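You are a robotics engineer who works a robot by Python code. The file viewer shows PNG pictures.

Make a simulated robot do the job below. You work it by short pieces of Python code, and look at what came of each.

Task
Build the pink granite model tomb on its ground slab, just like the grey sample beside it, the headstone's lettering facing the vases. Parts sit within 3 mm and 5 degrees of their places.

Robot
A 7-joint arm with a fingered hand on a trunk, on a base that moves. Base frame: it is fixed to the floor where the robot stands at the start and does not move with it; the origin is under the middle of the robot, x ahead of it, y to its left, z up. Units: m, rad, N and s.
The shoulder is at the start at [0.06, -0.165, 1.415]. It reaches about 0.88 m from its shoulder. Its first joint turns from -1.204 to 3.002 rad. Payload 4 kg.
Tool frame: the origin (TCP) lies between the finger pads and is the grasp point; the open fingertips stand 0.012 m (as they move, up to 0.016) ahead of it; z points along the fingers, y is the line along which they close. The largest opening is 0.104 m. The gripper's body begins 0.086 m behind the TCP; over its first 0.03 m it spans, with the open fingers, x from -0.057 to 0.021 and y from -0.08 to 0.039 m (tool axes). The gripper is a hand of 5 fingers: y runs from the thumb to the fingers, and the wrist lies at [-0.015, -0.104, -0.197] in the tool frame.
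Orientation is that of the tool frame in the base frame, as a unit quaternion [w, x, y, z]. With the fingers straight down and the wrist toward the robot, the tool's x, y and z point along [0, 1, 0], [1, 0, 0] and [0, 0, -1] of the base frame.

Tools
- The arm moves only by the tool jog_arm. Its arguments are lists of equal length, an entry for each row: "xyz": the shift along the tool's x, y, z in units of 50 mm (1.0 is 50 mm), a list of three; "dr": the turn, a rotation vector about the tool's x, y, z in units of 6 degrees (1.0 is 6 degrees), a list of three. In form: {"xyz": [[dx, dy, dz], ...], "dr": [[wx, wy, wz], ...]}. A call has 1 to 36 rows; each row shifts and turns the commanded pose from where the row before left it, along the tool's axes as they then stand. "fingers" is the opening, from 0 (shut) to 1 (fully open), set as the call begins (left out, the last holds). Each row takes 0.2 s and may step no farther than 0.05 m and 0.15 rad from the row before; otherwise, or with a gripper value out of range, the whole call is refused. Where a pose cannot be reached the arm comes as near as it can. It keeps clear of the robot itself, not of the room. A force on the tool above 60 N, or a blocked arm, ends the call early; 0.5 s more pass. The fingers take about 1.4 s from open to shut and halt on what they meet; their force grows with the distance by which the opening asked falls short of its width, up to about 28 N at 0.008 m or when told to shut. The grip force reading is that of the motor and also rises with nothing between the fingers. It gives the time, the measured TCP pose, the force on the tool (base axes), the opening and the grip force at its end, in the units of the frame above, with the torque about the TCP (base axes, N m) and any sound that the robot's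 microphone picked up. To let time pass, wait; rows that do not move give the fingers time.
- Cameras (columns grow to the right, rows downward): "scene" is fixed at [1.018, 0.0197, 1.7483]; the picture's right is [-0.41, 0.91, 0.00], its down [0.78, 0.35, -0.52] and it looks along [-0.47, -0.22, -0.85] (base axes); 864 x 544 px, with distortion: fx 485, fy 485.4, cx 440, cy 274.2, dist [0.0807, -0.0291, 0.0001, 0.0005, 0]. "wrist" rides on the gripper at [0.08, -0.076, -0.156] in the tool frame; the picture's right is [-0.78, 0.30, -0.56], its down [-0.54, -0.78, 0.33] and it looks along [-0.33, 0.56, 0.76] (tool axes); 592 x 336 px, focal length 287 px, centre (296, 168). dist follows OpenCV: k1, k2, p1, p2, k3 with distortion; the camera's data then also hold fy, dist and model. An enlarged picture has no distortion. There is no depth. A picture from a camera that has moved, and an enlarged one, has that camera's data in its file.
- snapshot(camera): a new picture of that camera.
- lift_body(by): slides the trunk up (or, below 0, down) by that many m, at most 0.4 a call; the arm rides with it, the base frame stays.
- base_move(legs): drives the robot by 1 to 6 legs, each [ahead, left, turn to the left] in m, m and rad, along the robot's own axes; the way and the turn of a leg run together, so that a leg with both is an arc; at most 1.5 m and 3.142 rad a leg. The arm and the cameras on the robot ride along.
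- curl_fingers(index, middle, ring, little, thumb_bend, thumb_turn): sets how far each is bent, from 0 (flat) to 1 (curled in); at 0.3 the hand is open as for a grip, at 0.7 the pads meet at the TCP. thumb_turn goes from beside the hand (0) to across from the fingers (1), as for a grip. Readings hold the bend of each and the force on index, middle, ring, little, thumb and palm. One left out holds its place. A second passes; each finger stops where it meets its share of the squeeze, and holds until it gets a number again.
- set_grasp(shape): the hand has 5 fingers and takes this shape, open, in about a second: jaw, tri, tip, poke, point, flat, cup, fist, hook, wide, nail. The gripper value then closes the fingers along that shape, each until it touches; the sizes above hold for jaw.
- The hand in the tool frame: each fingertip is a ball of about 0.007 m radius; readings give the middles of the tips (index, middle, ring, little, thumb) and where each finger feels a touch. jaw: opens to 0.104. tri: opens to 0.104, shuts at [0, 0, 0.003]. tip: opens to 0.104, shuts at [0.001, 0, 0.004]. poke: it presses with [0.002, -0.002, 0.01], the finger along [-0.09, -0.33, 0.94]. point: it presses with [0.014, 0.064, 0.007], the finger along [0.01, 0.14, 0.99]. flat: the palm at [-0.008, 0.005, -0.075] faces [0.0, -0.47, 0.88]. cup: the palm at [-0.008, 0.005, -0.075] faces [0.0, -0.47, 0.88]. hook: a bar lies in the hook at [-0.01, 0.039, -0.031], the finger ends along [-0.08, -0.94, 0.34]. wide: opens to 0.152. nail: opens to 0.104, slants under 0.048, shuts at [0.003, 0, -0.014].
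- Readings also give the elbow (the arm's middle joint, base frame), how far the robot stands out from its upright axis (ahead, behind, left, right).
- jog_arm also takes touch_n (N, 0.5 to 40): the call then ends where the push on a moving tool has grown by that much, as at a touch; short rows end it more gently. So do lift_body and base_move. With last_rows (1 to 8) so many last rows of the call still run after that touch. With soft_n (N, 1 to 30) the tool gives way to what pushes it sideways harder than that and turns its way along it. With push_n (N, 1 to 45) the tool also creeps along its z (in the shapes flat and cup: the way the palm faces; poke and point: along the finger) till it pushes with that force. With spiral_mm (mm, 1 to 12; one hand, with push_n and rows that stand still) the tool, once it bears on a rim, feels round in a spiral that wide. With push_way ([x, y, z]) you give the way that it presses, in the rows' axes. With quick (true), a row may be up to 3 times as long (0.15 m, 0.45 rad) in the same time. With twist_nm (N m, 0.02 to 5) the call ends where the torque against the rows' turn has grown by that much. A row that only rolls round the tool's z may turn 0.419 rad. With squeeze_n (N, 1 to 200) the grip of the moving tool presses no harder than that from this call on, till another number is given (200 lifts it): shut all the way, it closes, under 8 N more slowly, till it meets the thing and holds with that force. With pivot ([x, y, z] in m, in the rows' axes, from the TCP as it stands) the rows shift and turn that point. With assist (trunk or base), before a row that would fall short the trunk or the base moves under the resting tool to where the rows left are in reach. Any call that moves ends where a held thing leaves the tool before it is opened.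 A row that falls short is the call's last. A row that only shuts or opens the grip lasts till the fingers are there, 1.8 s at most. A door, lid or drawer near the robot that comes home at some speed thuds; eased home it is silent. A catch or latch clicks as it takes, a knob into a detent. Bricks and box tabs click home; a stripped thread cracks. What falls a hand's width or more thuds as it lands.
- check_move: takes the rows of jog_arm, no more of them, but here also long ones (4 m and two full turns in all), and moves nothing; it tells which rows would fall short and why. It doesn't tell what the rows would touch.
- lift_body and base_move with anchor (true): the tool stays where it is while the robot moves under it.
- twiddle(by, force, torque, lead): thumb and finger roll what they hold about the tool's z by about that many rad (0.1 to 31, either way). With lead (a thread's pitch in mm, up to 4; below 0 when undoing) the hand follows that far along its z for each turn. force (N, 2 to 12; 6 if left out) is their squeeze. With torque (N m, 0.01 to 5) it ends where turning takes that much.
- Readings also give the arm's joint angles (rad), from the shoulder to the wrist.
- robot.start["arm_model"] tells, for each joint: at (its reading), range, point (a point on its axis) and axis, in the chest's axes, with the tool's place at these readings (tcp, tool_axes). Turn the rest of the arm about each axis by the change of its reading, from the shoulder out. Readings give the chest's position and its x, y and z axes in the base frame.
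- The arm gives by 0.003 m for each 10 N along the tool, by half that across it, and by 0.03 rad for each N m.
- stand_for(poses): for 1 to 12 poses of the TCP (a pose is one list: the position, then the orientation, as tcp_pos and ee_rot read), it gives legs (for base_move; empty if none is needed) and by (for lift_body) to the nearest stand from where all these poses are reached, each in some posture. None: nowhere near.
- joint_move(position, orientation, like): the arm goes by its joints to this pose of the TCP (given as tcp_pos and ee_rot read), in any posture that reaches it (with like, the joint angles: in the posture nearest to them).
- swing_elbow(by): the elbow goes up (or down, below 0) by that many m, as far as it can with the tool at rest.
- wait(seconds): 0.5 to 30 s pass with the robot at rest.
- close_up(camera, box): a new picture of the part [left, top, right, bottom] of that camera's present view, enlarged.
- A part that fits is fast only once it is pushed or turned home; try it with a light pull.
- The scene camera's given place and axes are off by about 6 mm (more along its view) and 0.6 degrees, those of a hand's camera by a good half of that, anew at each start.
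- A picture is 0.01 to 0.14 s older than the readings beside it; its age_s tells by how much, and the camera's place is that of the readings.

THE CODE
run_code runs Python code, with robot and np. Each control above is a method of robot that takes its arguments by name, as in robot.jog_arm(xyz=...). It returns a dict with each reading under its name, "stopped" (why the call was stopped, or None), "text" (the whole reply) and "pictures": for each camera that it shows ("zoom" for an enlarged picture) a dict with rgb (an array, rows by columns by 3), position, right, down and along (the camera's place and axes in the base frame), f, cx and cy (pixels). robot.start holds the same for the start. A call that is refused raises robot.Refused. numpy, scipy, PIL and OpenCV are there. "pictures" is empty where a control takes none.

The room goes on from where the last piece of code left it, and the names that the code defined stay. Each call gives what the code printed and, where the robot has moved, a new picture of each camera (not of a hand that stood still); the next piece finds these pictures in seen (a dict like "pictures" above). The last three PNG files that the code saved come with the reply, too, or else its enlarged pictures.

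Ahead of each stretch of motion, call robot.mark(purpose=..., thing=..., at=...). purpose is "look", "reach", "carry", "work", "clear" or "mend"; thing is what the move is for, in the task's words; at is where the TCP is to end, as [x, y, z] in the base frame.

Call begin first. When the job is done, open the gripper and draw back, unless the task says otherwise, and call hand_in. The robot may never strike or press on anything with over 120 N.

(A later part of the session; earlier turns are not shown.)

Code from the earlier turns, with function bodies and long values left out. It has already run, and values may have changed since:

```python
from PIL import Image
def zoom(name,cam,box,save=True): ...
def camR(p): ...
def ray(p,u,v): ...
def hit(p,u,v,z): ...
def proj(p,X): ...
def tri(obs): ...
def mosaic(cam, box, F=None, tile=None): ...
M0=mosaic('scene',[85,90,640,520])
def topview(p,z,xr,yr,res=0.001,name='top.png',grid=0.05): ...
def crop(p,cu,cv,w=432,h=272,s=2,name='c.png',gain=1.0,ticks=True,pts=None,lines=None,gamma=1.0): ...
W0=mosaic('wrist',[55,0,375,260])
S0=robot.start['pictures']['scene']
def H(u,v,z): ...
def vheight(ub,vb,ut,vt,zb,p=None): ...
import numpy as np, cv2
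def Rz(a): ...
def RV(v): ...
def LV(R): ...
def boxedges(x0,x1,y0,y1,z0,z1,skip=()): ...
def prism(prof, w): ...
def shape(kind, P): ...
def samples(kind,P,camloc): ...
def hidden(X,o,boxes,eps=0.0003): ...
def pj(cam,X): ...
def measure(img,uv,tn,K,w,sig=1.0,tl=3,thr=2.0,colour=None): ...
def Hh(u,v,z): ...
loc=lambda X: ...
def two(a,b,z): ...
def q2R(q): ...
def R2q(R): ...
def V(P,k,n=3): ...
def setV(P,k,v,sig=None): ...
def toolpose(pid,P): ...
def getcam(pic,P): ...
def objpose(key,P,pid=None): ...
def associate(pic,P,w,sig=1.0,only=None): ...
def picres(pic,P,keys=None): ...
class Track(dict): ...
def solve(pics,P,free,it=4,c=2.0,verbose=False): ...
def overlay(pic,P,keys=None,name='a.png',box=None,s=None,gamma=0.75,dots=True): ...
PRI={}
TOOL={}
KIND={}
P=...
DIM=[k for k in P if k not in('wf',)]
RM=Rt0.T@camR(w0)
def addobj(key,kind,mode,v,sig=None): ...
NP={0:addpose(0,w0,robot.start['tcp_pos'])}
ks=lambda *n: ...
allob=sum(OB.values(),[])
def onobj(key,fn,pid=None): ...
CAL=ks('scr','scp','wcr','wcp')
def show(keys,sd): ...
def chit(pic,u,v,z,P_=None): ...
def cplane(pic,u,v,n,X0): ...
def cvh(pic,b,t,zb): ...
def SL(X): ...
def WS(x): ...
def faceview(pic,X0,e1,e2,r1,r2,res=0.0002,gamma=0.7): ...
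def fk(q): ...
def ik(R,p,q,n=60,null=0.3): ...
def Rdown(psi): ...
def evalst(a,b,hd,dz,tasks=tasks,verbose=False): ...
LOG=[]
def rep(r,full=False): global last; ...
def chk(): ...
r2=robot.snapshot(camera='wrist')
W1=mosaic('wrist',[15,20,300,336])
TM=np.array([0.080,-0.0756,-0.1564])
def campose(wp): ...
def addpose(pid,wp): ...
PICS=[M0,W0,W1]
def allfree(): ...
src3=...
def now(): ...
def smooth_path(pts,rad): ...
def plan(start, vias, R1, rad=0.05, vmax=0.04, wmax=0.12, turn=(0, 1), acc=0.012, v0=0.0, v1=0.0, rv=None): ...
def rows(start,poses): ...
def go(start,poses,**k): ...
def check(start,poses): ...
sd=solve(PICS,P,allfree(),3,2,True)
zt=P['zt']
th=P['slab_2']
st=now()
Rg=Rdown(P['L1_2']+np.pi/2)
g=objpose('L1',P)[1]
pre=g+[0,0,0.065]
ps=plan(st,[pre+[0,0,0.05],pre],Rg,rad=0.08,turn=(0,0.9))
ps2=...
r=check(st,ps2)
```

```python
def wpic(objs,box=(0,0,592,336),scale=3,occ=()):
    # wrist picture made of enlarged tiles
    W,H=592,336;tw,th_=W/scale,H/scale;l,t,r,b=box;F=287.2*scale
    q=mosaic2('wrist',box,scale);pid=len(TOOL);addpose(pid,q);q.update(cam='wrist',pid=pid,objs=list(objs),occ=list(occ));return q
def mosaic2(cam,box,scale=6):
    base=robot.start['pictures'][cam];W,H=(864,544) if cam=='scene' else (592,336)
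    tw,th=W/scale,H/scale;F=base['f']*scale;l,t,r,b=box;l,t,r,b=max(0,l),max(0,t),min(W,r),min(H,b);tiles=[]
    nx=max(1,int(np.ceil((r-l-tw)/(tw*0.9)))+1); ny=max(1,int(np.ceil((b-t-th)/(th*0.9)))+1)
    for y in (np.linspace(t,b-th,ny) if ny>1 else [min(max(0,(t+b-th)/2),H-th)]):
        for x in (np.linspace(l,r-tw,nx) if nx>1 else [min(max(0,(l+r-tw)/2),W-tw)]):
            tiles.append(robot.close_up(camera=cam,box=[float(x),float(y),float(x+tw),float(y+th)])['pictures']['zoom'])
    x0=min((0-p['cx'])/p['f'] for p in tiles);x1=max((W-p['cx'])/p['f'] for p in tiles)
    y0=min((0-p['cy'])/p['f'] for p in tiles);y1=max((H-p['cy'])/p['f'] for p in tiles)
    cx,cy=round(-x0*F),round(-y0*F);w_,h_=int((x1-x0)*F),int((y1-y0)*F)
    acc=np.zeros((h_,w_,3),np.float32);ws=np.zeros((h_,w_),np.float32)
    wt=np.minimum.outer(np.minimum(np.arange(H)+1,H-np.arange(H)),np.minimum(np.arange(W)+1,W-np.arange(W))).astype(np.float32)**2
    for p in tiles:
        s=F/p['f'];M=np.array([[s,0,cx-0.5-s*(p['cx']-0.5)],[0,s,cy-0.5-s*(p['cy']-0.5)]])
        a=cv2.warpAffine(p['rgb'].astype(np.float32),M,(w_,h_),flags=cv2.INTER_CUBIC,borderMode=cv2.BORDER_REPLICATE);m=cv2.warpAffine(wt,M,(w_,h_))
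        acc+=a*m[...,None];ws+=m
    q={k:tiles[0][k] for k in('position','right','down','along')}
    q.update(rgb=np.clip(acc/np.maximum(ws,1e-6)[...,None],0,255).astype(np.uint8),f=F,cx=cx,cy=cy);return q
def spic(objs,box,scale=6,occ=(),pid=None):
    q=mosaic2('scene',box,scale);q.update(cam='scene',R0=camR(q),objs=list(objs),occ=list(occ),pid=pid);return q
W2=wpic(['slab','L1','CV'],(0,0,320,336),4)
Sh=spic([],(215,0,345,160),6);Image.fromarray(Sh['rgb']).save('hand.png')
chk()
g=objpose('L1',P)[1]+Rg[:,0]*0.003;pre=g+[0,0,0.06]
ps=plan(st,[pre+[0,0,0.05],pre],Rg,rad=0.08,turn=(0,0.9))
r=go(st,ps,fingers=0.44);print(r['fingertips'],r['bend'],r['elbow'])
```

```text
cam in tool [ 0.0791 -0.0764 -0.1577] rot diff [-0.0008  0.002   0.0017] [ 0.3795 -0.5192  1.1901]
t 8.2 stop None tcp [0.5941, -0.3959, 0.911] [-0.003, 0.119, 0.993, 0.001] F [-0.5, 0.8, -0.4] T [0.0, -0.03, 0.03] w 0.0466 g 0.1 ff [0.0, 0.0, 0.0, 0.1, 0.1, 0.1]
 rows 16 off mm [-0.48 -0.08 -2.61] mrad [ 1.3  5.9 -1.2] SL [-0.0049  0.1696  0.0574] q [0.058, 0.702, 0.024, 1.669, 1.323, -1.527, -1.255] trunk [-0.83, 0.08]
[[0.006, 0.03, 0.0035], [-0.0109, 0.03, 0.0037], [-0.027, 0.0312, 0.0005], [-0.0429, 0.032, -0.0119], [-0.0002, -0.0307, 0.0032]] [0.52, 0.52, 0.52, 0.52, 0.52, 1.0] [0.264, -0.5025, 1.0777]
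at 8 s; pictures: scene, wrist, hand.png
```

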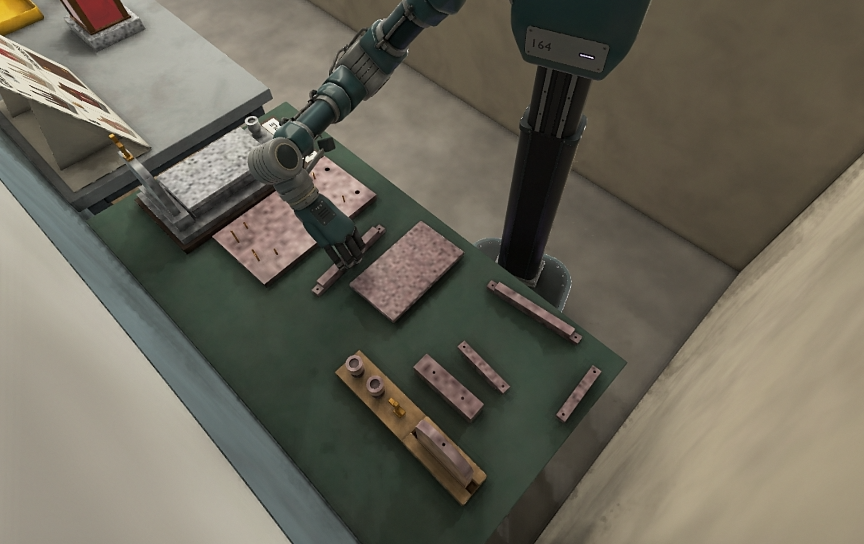

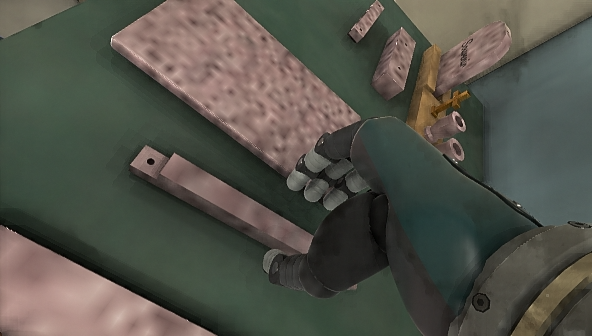

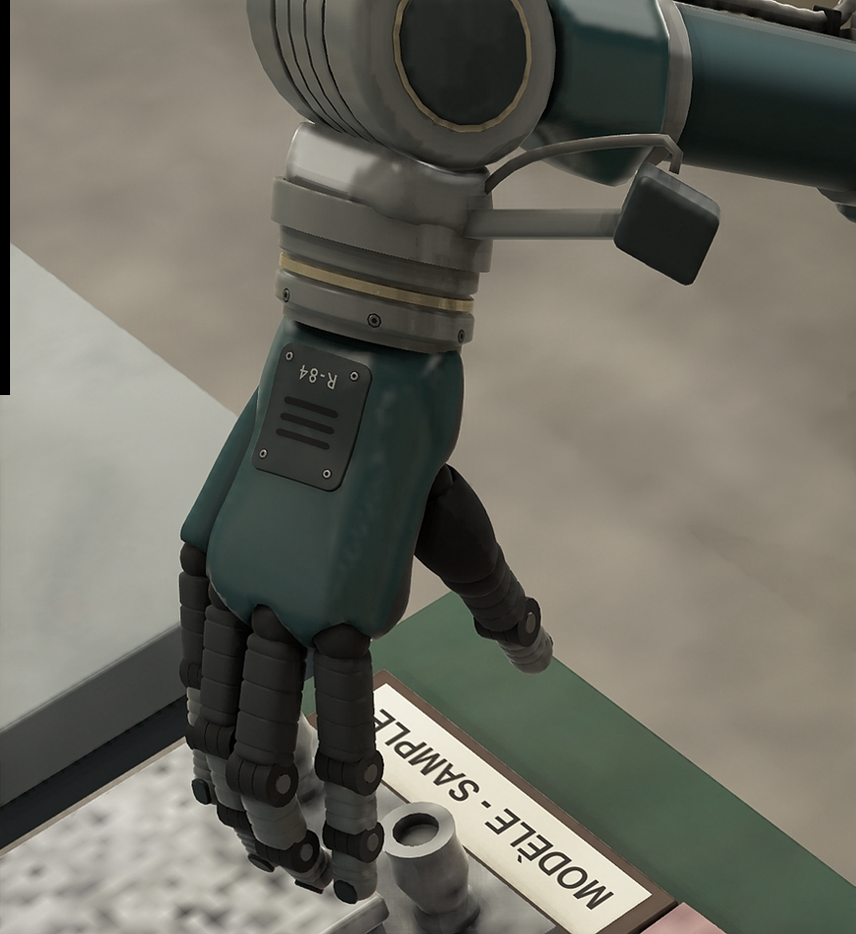

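```python
chk()
W3=wpic(['slab','L1','CV','S1','PL'],(0,0,440,336),4)
PICS+=[W2,W3]
for w,c in((14,8),(8,6),(4,3),(3,2)):
    associate(W2,P,min(w,5));associate(W3,P,w,1.5 if w>6 else 1);sd=solve(PICS,P,allfree(),3,c,True)
show(DIM,sd);show(CAL,sd);show(allob,sd);show(NP[2]+NP[3],sd)
overlay(W3,P,None,'a.png');
Wr=mosaic2('wrist',(395,10,520,170),6);Wr.update(cam='wrist',pid=3,objs=[]);crop(Wr,Wr['rgb'].shape[1]/2,Wr['rgb'].shape[0]/2,Wr['rgb'].shape[1],Wr['rgb'].shape[0],1.2,'b.png',gamma=0.7);
```

```text
cam in tool [ 0.0804 -0.0775 -0.1566] rot diff [ 0.0014 -0.0002 -0.0007] [ 0.4986 -0.4525  1.0681]
res [(1097, 0.51), (557, 0.3), (494, 0.44), (471, 0.39), (361, 4.79)]
res [(1097, 0.42), (557, 0.34), (494, 0.38), (475, 0.4), (367, 1.95)]
res [(1097, 0.32), (557, 0.27), (494, 0.28), (472, 0.3), (351, 1.13)]
res [(1097, 0.27), (557, 0.25), (494, 0.23), (473, 0.29), (392, 0.54)]
zt=853.68(2.67) sL=320.00(0.09) sW=179.92(0.07) sH=15.57(0.12) vx=-135.33(0.06) vy=52.07(0.05) vr=5.75(0.03) kx=0.12(0.05) dL=96.10(0.04) dS=51.06(0.03) ph=21.48(0.18) ph2=41.46(0.18) px=131.33(0.09) dP=35.04(0.03) pr=1.84(0.02) lL=210.20(0.12) lL2=173.46(0.12) kw=18.03(0.03) kh=23.43(0.09) km=11.48(0.10) hr=2.44(0.02) shL=120.13(0.20) shL2=83.43(0.70) pL=139.78(0.19) pW=35.87(0.09) pH=29.18(0.12) hr2=2.74(0.06) cL=215.65(0.24) cW=126.42(0.22) cz=9.16(0.29) cH=20.04(0.18)
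scr0=-3.24(0.63) scr1=-16.47(0.66) scr2=-7.57(1.75) scp0=5.31(0.95) scp1=-2.85(1.27) scp2=-6.02(2.71) wcr0=0.87(1.06) wcr1=-3.46(0.81) wcr2=-0.21(1.40) wcp0=2.02(0.40) wcp1=-6.33(0.39) wcp2=-1.99(2.66)
slab_0=541.66(0.47) slab_1=-559.55(0.41) slab_2=-314.33(1.73) L1_0=592.81(0.34) L1_1=-397.32(0.47) L1_2=-236.23(1.76) L2_0=553.93(0.72) L2_1=0.98(0.45) L2_2=1345.06(1.90) S1_0=706.89(0.65) S1_1=-46.19(0.64) S1_2=1152.98(2.00) S2_0=682.53(0.93) S2_1=128.25(0.63) S2_2=-293.46(1.95) PL_0=768.11(0.59) PL_1=-90.88(0.73) PL_2=1245.10(1.98) CV_0=568.58(0.39) CV_1=-269.76(0.45) CV_2=-306.12(2.19)
nr2_0=-0.61(0.48) nr2_1=-0.14(0.48) nr2_2=0.02(0.36) np2_0=0.06(0.20) np2_1=-0.15(0.21) np2_2=-0.04(0.19) nr3_0=0.16(0.49) nr3_1=0.11(0.56) nr3_2=-0.92(0.46) np3_0=0.02(0.30) np3_1=-0.04(0.30) np3_2=0.15(0.22)
at 8 s; pictures: a.png, b.png
```

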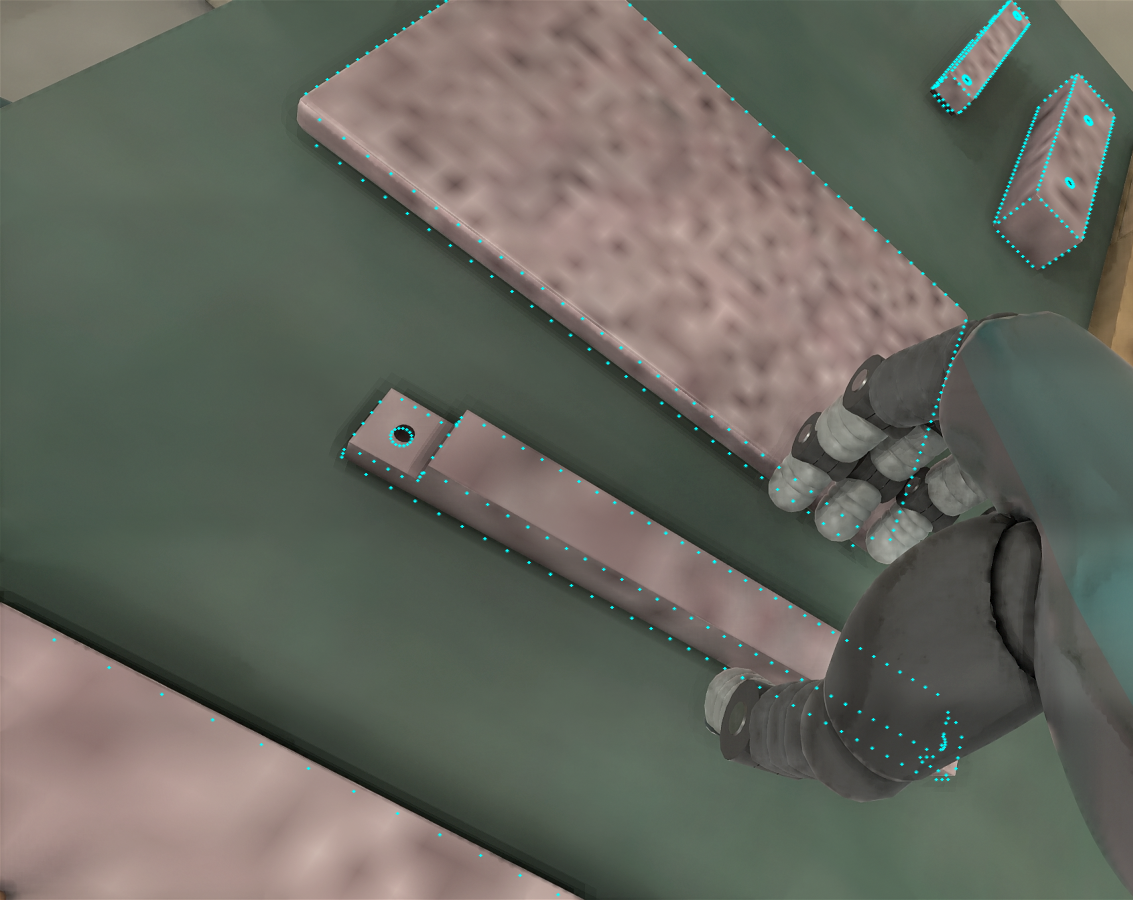

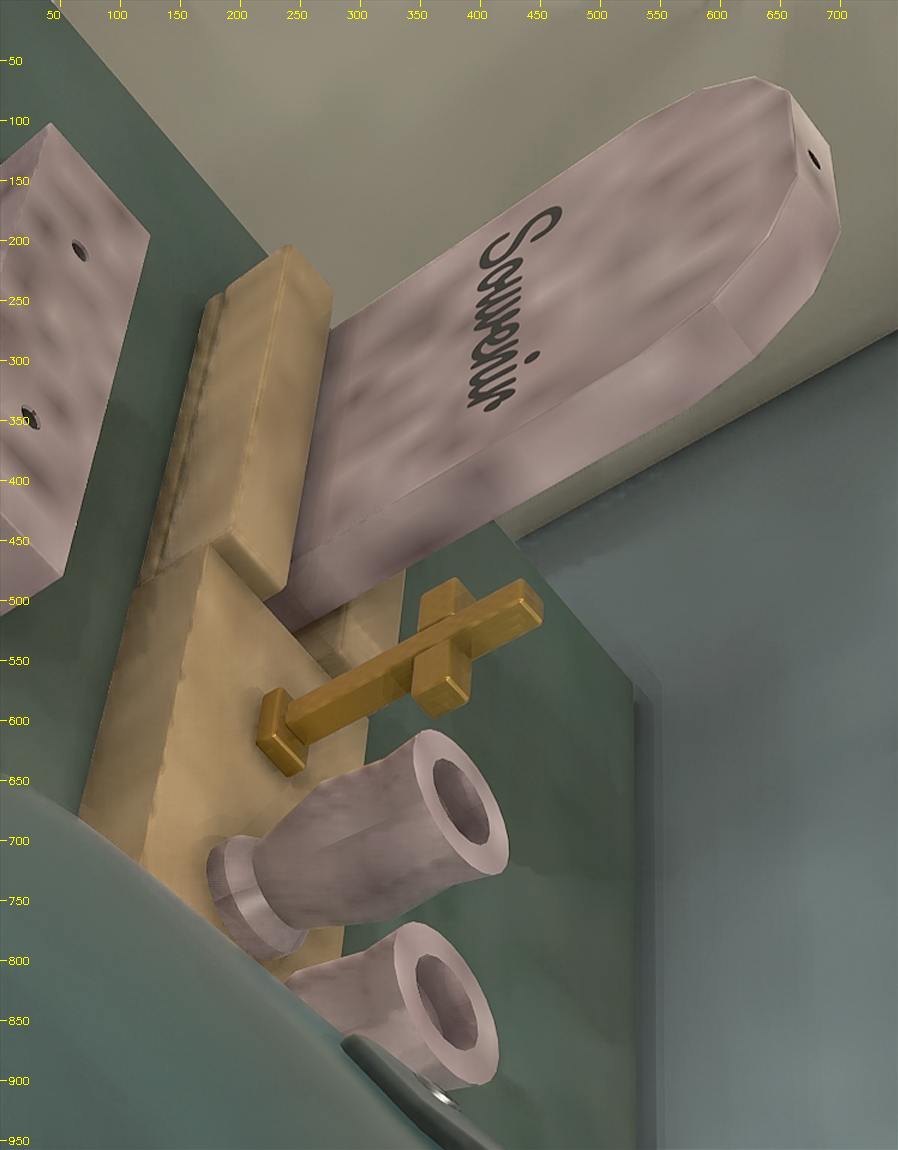

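```python
for w,c in((16,20),(12,12),(8,8),(6,6),(4,3),(3,2)):
    associate(W3,P,w,1.5 if w>6 else 1);sd=solve(PICS,P,allfree(),3,c,True)
for _ in range(2):
    for p in PICS: associate(p,P,3)
    sd=solve(PICS,P,allfree(),3,2,True)
show(DIM,sd);show(CAL,sd);show(allob,sd);show(NP[0]+NP[1]+NP[2]+NP[3],sd)
overlay(W3,P,None,'a.png');
```

```text
res [(1097, 0.43), (557, 0.26), (494, 0.37), (473, 0.29), (512, 0.91)]
res [(1097, 0.39), (557, 0.22), (494, 0.35), (473, 0.28), (522, 0.85)]
res [(1097, 0.37), (557, 0.22), (494, 0.32), (473, 0.28), (521, 0.61)]
res [(1097, 0.32), (557, 0.24), (494, 0.33), (473, 0.28), (526, 0.5)]
res [(1097, 0.26), (557, 0.24), (494, 0.23), (473, 0.27), (521, 0.38)]
res [(1097, 0.24), (557, 0.24), (494, 0.21), (473, 0.28), (517, 0.35)]
res [(1097, 0.23), (557, 0.24), (494, 0.25), (471, 0.28), (518, 0.34)]
res [(1097, 0.23), (559, 0.24), (493, 0.25), (469, 0.28), (518, 0.34)]
zt=853.65(2.67) sL=320.01(0.09) sW=179.92(0.07) sH=15.63(0.12) vx=-135.38(0.06) vy=52.06(0.05) vr=5.75(0.03) kx=0.10(0.05) dL=96.11(0.04) dS=51.07(0.03) ph=21.47(0.18) ph2=41.46(0.18) px=131.32(0.09) dP=35.04(0.03) pr=1.84(0.02) lL=210.26(0.12) lL2=173.51(0.11) kw=18.04(0.03) kh=23.50(0.09) km=11.52(0.10) hr=2.45(0.02) shL=120.18(0.19) shL2=83.40(0.70) pL=139.88(0.19) pW=35.88(0.09) pH=29.38(0.12) hr2=2.75(0.06) cL=215.71(0.24) cW=126.01(0.21) cz=9.02(0.27) cH=20.05(0.17)
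scr0=-2.72(0.62) scr1=-16.10(0.62) scr2=-7.80(1.74) scp0=5.08(0.92) scp1=-2.60(1.26) scp2=-5.96(2.71) wcr0=1.29(1.05) wcr1=-3.06(0.80) wcr2=-0.38(1.39) wcp0=2.96(0.37) wcp1=-7.15(0.37) wcp2=-1.97(2.66)
slab_0=541.05(0.46) slab_1=-558.68(0.39) slab_2=-314.24(1.73) L1_0=592.15(0.31) L1_1=-396.45(0.45) L1_2=-235.91(1.75) L2_0=553.28(0.71) L2_1=1.79(0.43) L2_2=1345.08(1.90) S1_0=706.28(0.64) S1_1=-45.43(0.63) S1_2=1153.03(1.99) S2_0=681.93(0.92) S2_1=129.05(0.61) S2_2=-293.70(1.94) PL_0=767.58(0.58) PL_1=-90.16(0.72) PL_2=1245.32(1.97) CV_0=567.90(0.36) CV_1=-268.93(0.43) CV_2=-306.90(2.13)
nr0_0=0.06(0.48) nr0_1=0.15(0.44) nr0_2=0.30(0.37) np0_0=-0.04(0.23) np0_1=-0.10(0.26) np0_2=-0.09(0.20) nr1_0=0.43(0.47) nr1_1=0.38(0.47) nr1_2=0.41(0.35) np1_0=-0.06(0.20) np1_1=0.30(0.21) np1_2=-0.15(0.18) nr2_0=-0.59(0.48) nr2_1=-0.07(0.48) nr2_2=-0.11(0.36) np2_0=0.07(0.20) np2_1=-0.15(0.21) np2_2=-0.10(0.19) nr3_0=0.50(0.48) nr3_1=0.01(0.54) nr3_2=-0.56(0.42) np3_0=0.02(0.30) np3_1=-0.05(0.30) np3_2=0.36(0.20)
at 8 s; pictures: a.png
```

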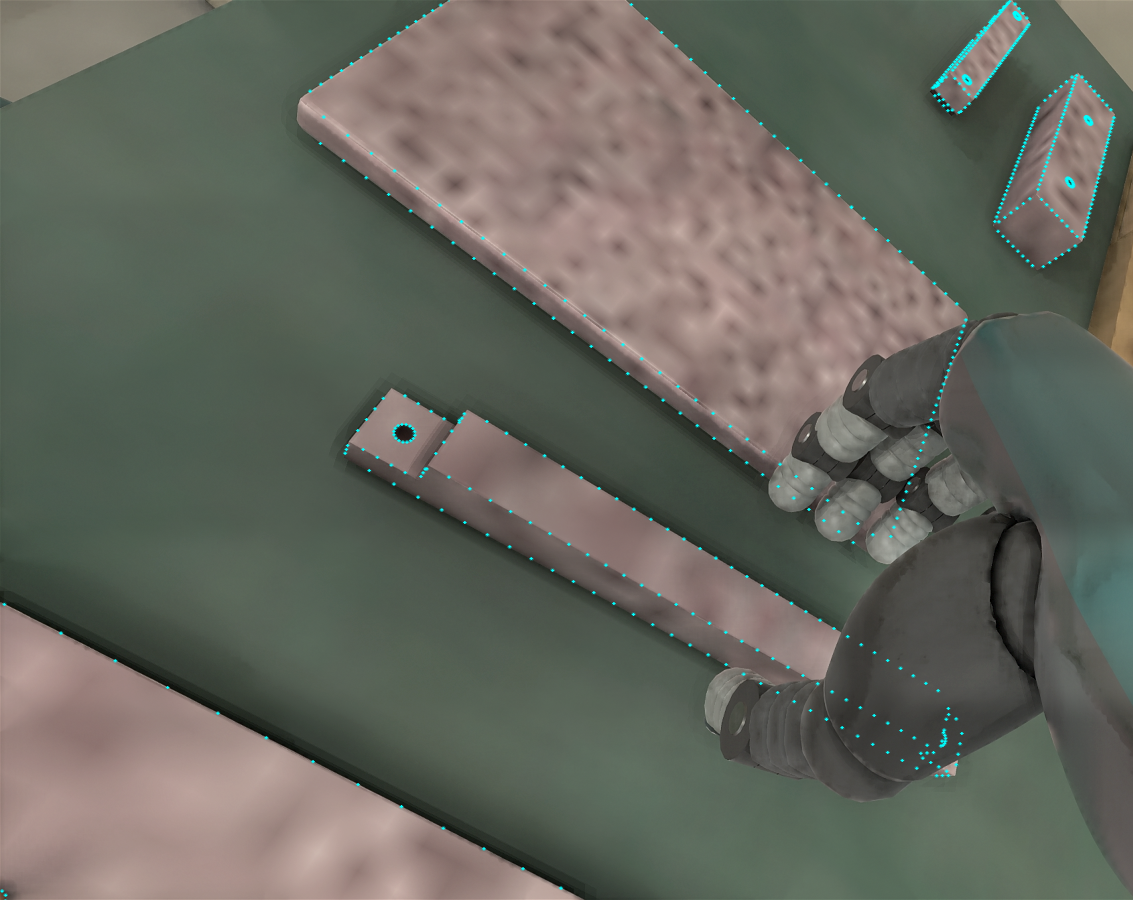

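```python
def tipsover(pic,pid,tips,name,s=3,w=380,h=280):
    R,t=toolpose(pid,P);cam=getcam(pic,P);X=np.array(tips)@R.T+t;uv=pj(cam,X);c=uv.mean(0);lines=[]
    for x in X:
        d=x-cam[1];d/=np.linalg.norm(d);e1=np.cross(d,[0,0,1]);e1/=np.linalg.norm(e1);e2=np.cross(d,e1);a=np.linspace(0,2*np.pi,25)[:,None]
        q=pj(cam,x+0.007*(np.cos(a)*e1+np.sin(a)*e2));lines+=[(q[i],q[i+1]) for i in range(0,24,2)]
    crop(pic,c[0],c[1],w,h,s,name,pts=uv,lines=lines,gamma=0.6)
tipsover(W3,3,last['fingertips'],'a.png',2.2,500,520)
S3=spic([],(290,200,400,290),6);tipsover(S3,3,last['fingertips'],'b.png',3.5,300,260)
tipsover(Sh,2,LOG[-2]['fingertips'],'c.png',2.2,500,420)
```

```text
at 8 s; pictures: a.png, b.png, c.png
```

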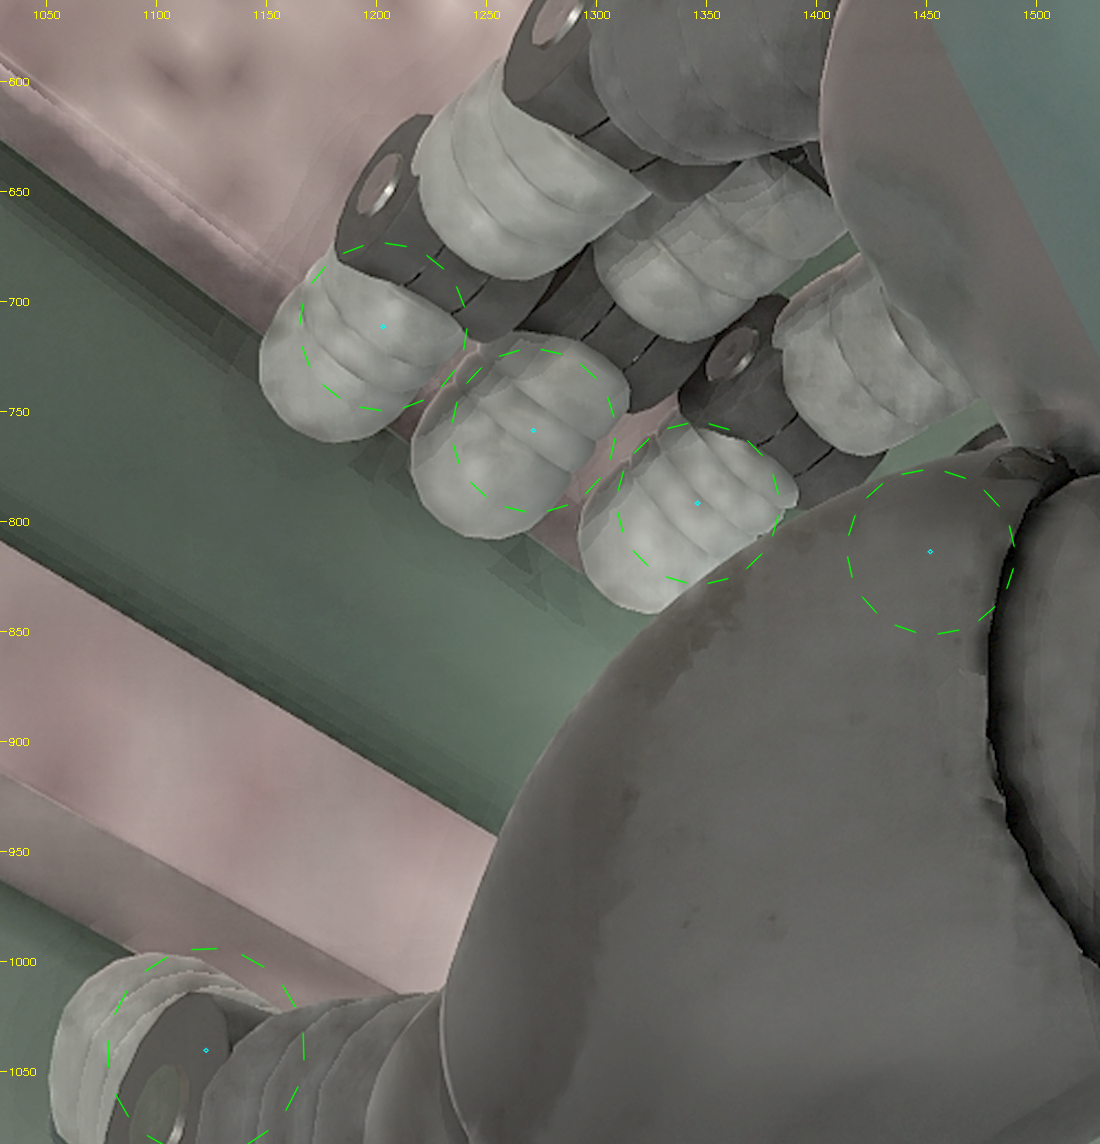

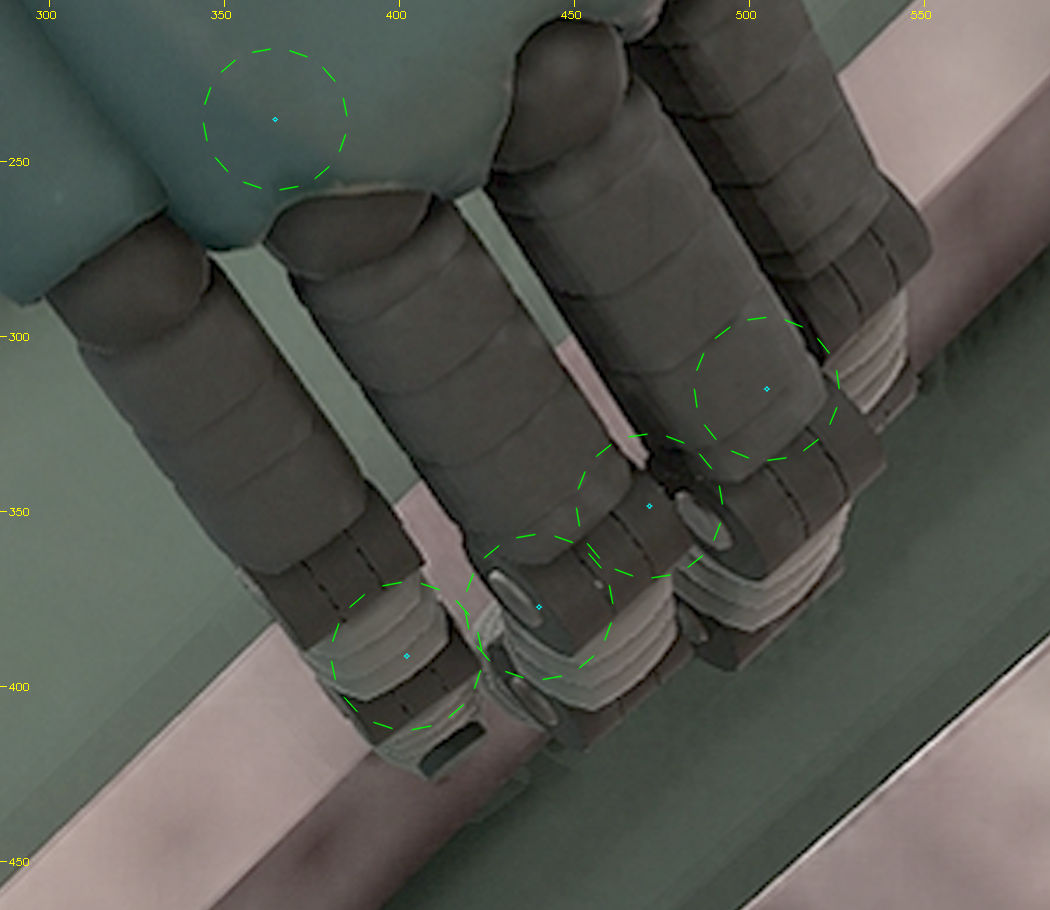

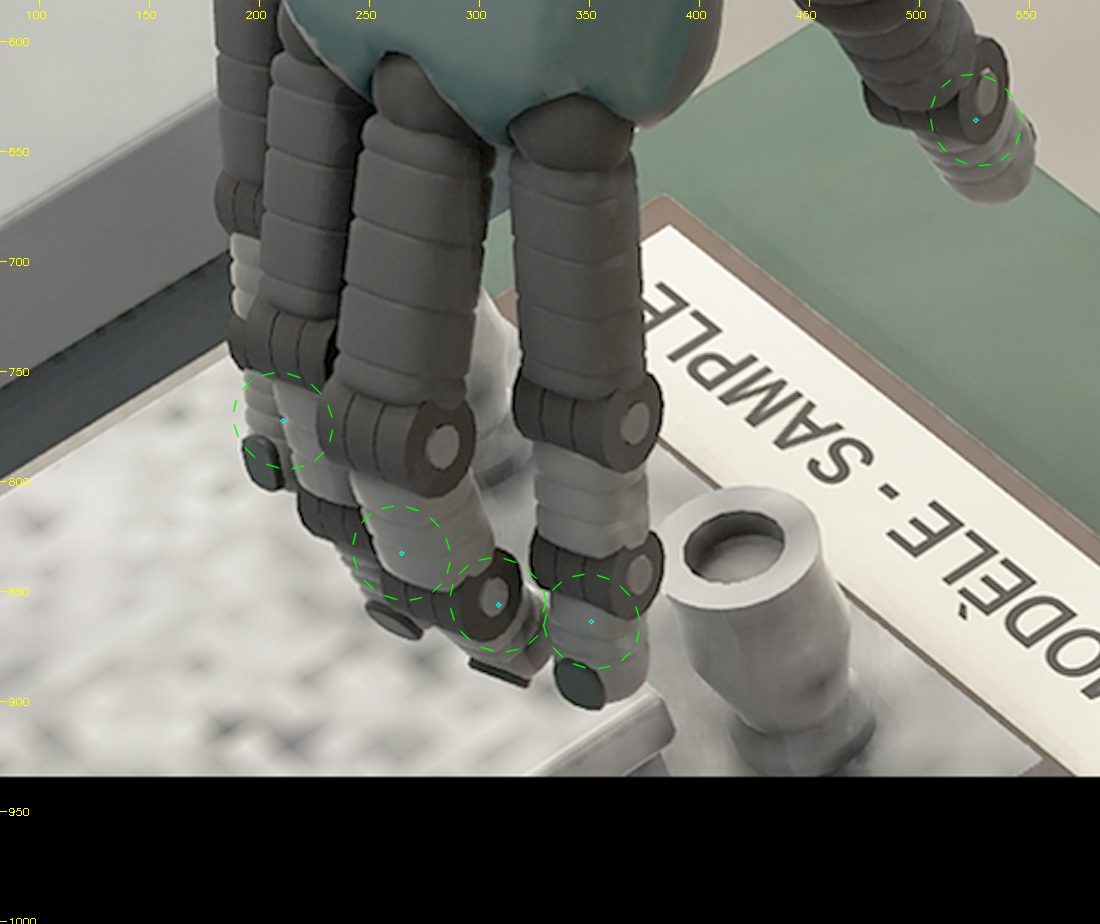

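```python
def tipfn(pid,x):
    def f(P):
        R,t=toolpose(pid,P);return R@np.array(x)+t
    return f
ft=last['fingertips'];f2=LOG[-2]['fingertips']
W3['pts']=[(tipfn(3,ft[0]),np.array([1182,728.]),1.5),(tipfn(3,ft[1]),np.array([1251,772.]),1.5),(tipfn(3,ft[2]),np.array([1327,806.]),1.5)]
Sh['pts']=[(tipfn(2,f2[0]),np.array([356,881.]),1.5),(tipfn(2,f2[4]),np.array([531,652.]),1.5)]
PICS.append(Sh)
for k in ks('wcp'): PRI[k]=(0,0.008)
sd=solve(PICS,P,allfree(),3,30,True);sd=solve(PICS,P,allfree(),4,2,True)
print(picres(Sh,P),picres(W3,P)[-6:]);show(DIM,sd);show(CAL,sd);show(allob,sd);zt=P['zt'];th=P['slab_2']
tipsover(W3,3,ft,'a.png',1.8,500,520);tipsover(Sh,2,f2,'c.png',2,500,400)
```

```text
res [(1097, 0.25), (559, 0.26), (493, 0.26), (469, 0.32), (524, 0.4), (4, 0.69)]
res [(1097, 0.23), (559, 0.25), (493, 0.25), (469, 0.28), (524, 0.35), (4, 0.54)]
[ 0.7385 -1.3164 -0.3434 -0.2078] [ 0.0815 -2.8113 -1.1975 -1.7156 -3.0735 -2.9886]
zt=860.90(0.70) sL=320.01(0.09) sW=179.92(0.07) sH=15.64(0.12) vx=-135.37(0.06) vy=52.05(0.05) vr=5.75(0.03) kx=0.10(0.05) dL=96.11(0.04) dS=51.07(0.03) ph=21.47(0.18) ph2=41.46(0.18) px=131.31(0.09) dP=35.04(0.03) pr=1.84(0.02) lL=210.25(0.12) lL2=173.50(0.11) kw=18.04(0.03) kh=23.49(0.09) km=11.52(0.10) hr=2.45(0.02) shL=120.17(0.19) shL2=83.40(0.70) pL=139.88(0.19) pW=35.88(0.09) pH=29.37(0.12) hr2=2.74(0.06) cL=215.71(0.24) cW=126.00(0.21) cz=9.01(0.27) cH=20.04(0.17)
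scr0=-2.78(0.62) scr1=-16.05(0.62) scr2=-7.69(1.54) scp0=5.01(0.89) scp1=-2.40(1.14) scp2=1.19(0.88) wcr0=1.29(0.96) wcr1=-3.01(0.76) wcr2=-0.54(1.25) wcp0=3.14(0.35) wcp1=-7.13(0.31) wcp2=-9.22(0.68)
slab_0=541.02(0.39) slab_1=-558.56(0.34) slab_2=-314.12(1.53) L1_0=592.10(0.29) L1_1=-396.33(0.39) L1_2=-235.80(1.56) L2_0=553.19(0.67) L2_1=1.89(0.40) L2_2=1345.15(1.71) S1_0=706.19(0.61) S1_1=-45.31(0.56) S1_2=1153.11(1.82) S2_0=681.84(0.86) S2_1=129.16(0.55) S2_2=-293.59(1.76) PL_0=767.50(0.55) PL_1=-90.02(0.63) PL_2=1245.42(1.79) CV_0=567.84(0.36) CV_1=-268.82(0.39) CV_2=-306.77(1.97)
at 8 s; pictures: a.png, c.png
```

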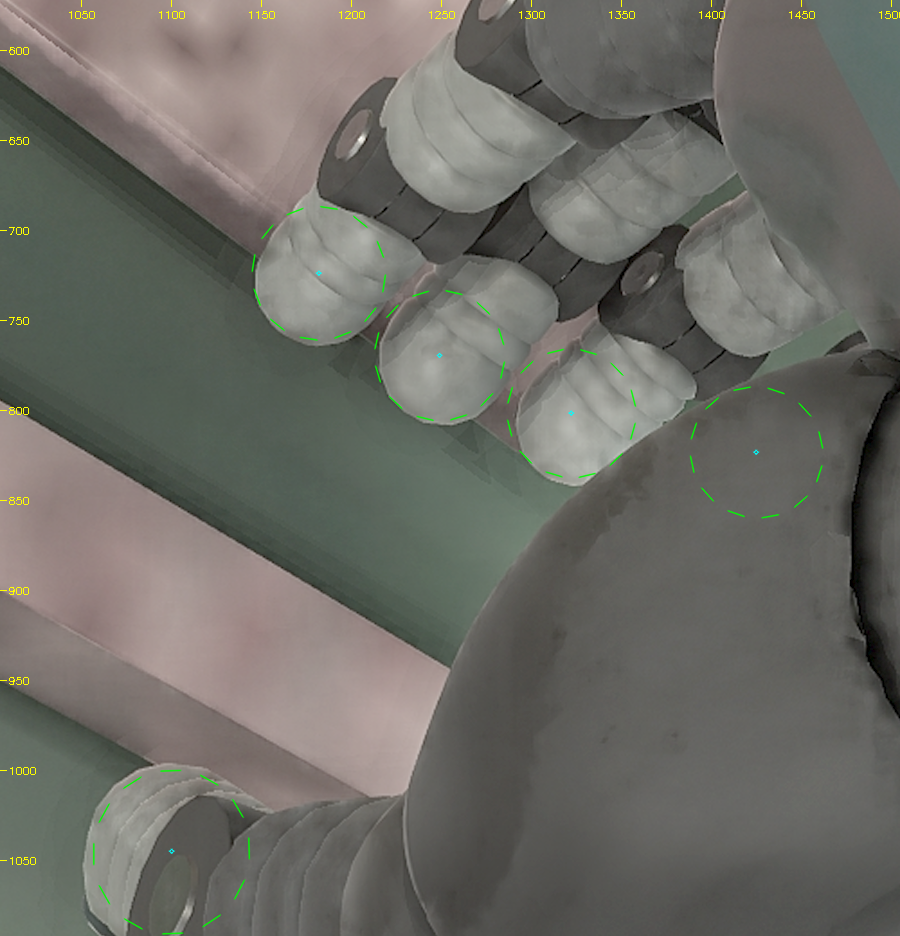

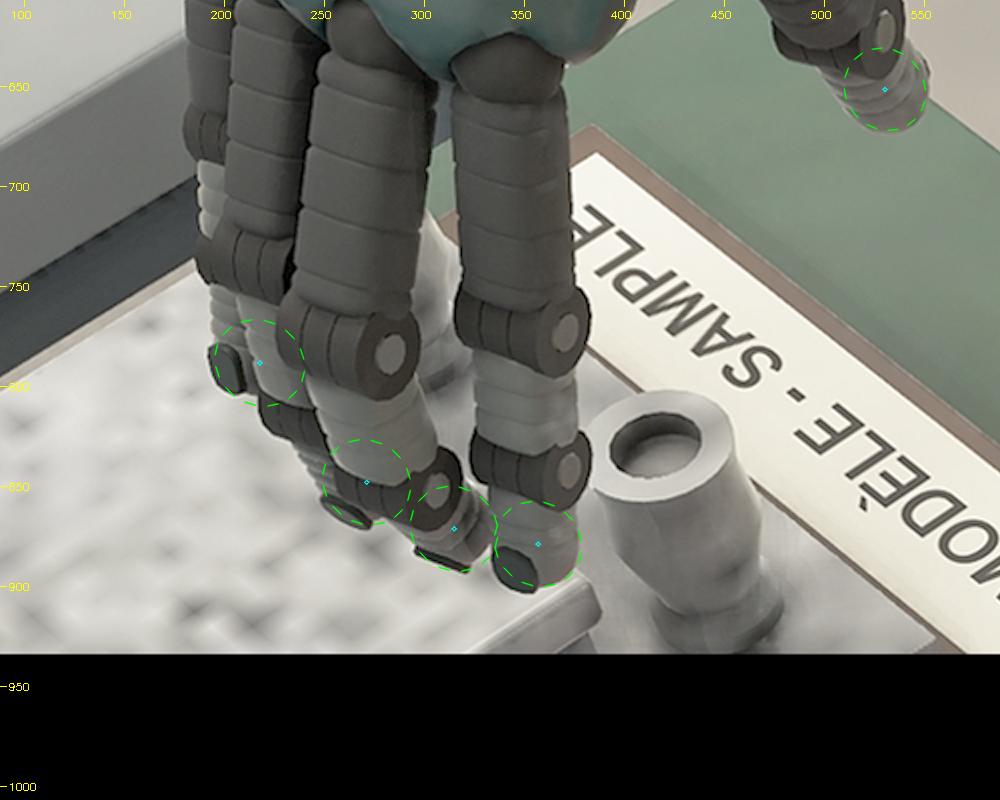

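```python
def still(n=1): return dict(xyz=[[0,0,0]]*n,dr=[[0,0,0]]*n)
Rg=Rdown(P['L1_2']+np.pi/2);g=objpose('L1',P)[1]+Rg[:,0]*0.003+[0,0,0.0185]
robot.mark(purpose='reach',thing='first long kerb',at=g.tolist())
st=now();r=go(st,plan(st,[g],Rg,vmax=0.02,acc=0.01))
r=rep(robot.jog_arm(**still(1),fingers=0.08),True)
```

```text
t 9.2 stop None tcp [0.5907, -0.3943, 0.8798] [0.001, 0.119, 0.993, -0.001] F [0.1, 0.0, 0.6] T [0.04, -0.01, 0.01] w 0.0466 g 0.1 ff [0.0, 0.0, 0.0, 0.1, 0.0, 0.0]
 rows 4 off mm [-0.19  1.54  0.26] mrad [-0.2 -2.8 -1.8] SL [-0.0052  0.1712  0.0188] q [0.031, 0.675, 0.005, 1.623, 1.293, -1.47, -1.318] trunk [-0.83, 0.08]
time_s: 10.7
tcp_pos: [0.5905, -0.3945, 0.8798]
ee_rot: [0.001, 0.119, 0.993, -0.001]
contact_force: [0.5, -0.1, 0.1]
mean force: [0.02, 0.03, 0.08]
torque: [0.05, 0.02, 0.04]
gripper_width: 0.0125
grip_force: 20.1
shape: jaw
bend: [0.66, 0.66, 0.67, 0.7, 0.64, 1.0]
finger forces: [11.6, 5.3, 2.7, 0.0, 19.8, 0.1]
fingertips: [[0.0052, 0.0125, 0.0038], [-0.0108, 0.0133, 0.003], [-0.0277, 0.0121, 0.0011], [-0.0434, 0.01, -0.0117], [0.0008, -0.0144, 0.002]]
touch: [[0.0051, 0.0089, 0.0047], [-0.0103, 0.0079, 0.0028], [-0.0265, 0.0073, 0.0006], -, [0.0015, -0.0101, 0.0019]]
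joint angles: [0.031, 0.675, 0.003, 1.623, 1.293, -1.47, -1.318]
elbow: [0.2571, -0.4893, 1.0735]
joints allow a turn about the tool's z of: [2.269, -2.269]
trunk travel left (down, up): [-0.83, 0.08]
robot x, y, heading: [0.1691, -0.1133, -0.001]
stands out: [0.487, 0.24, 0.24, 0.45]
chest position: [0.1714, -0.1179, 1.3342]
chest axes: [[1.0, -0.0026, -0.0015], [0.0026, 1.0, 0.0033], [0.0015, -0.0033, 1.0]]
at 11 s; pictures: scene, wrist
```

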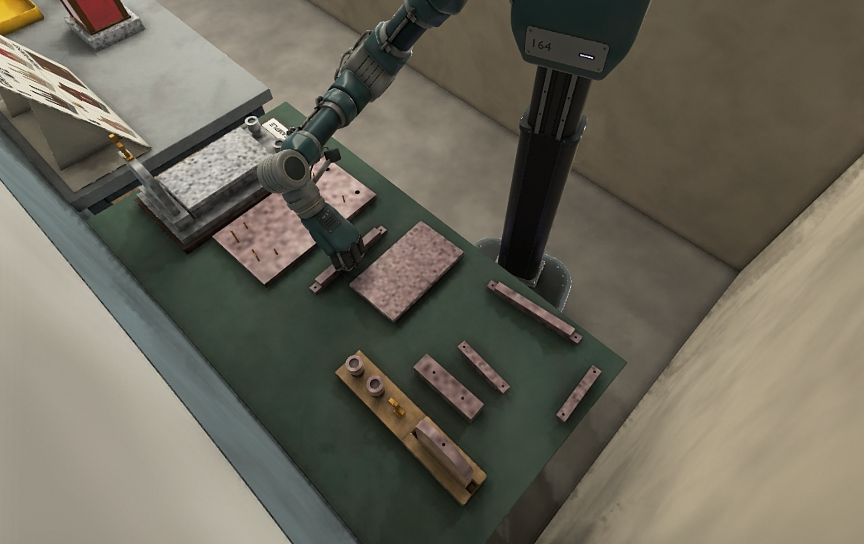

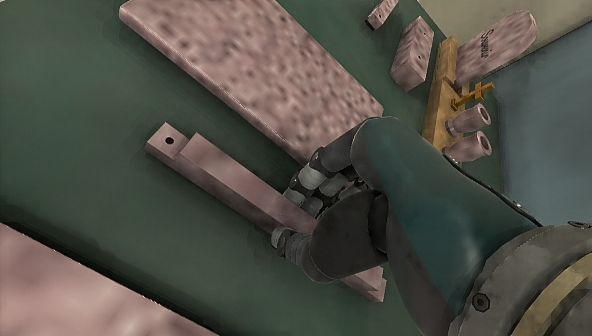

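```python
FL=np.diag([1.,-1,-1])
def sbox(X,m=12):
    uv=proj(S0,X);return (uv[:,0].min()-m,uv[:,1].min()-m,uv[:,0].max()+m,uv[:,1].max()+m)
def corners(key,pid=None):
    R,t=objpose(key,P,pid);B=shape(KIND[key],P)[3]
    return np.array([[b[i],b[2+j],b[4+k]] for b in B for i in(0,1) for j in(0,1) for k in(0,1)])@R.T+t
def inhand(key,kind,Rw,tw,pid,base=None):
    R,t=toolpose(pid,P);Rl=R.T@Rw
    if base is None: base=min([FL@Rz(k*np.pi/2) for k in range(4)],key=lambda B:np.linalg.norm(LV(B.T@Rl)))
    return addobj(key,kind,('hand',base),np.r_[R.T@(tw-t),LV(base.T@Rl)])
def fit(pics,free,ws=(20,14,9,6,4,3,3),only=None,verbose=False):
    for w in ws:
        for p in pics: associate(p,P,w*p.get('wm',1),1.5 if w>6 else 1,only)
        sd=solve(pics,P,free,2,max(2,w*(1.0 if w>4 else 0.7)),verbose)
    print('fit',[{k:len(v[0]) for k,v in p['A'].items()} for p in pics],[round(float(np.median(abs(picres(p,P)))),2) for p in pics if len(picres(p,P))])
    return sd
W4=wpic(['hL1'],(130,100,400,320),4);pid=W4['pid']
hk=inhand('hL1','long',*objpose('L1',P),pid)
P['hL1_5']-=0.05
S4=spic(['hL1'],sbox(corners('hL1',pid)),pid=pid)
sd=fit([W4,S4],hk);show(hk,sd)
overlay(W4,P,None,'a.png');overlay(S4,P,None,'b.png');
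print(robot.check_move(**still(1))['text']);R,t=now();print(np.array(last['fingertips'])@R.T+t)
```

```text
fit [{'hL1': 117}, {'hL1': 91}] [0.42, 0.73]
hL1_0=-2.08(0.05) hL1_1=-1.62(0.08) hL1_2=18.54(0.08) hL1_3=-8.34(4.07) hL1_4=10.80(1.02) hL1_5=-64.88(0.56)
every row is in reach
fingertips at the last pose, as now bent (base frame): [[0.588, -0.38, 0.876], [0.604, -0.384, 0.877], [0.619, -0.389, 0.879], [0.634, -0.394, 0.892], [0.586, -0.408, 0.878]]
[[ 0.5868 -0.381   0.8758]
 [ 0.6025 -0.384   0.8767]
 [ 0.6186 -0.3891  0.8786]
 [ 0.6334 -0.3948  0.8915]
 [ 0.5847 -0.4082  0.8776]]
at 11 s; pictures: scene, wrist, a.png, b.png
```

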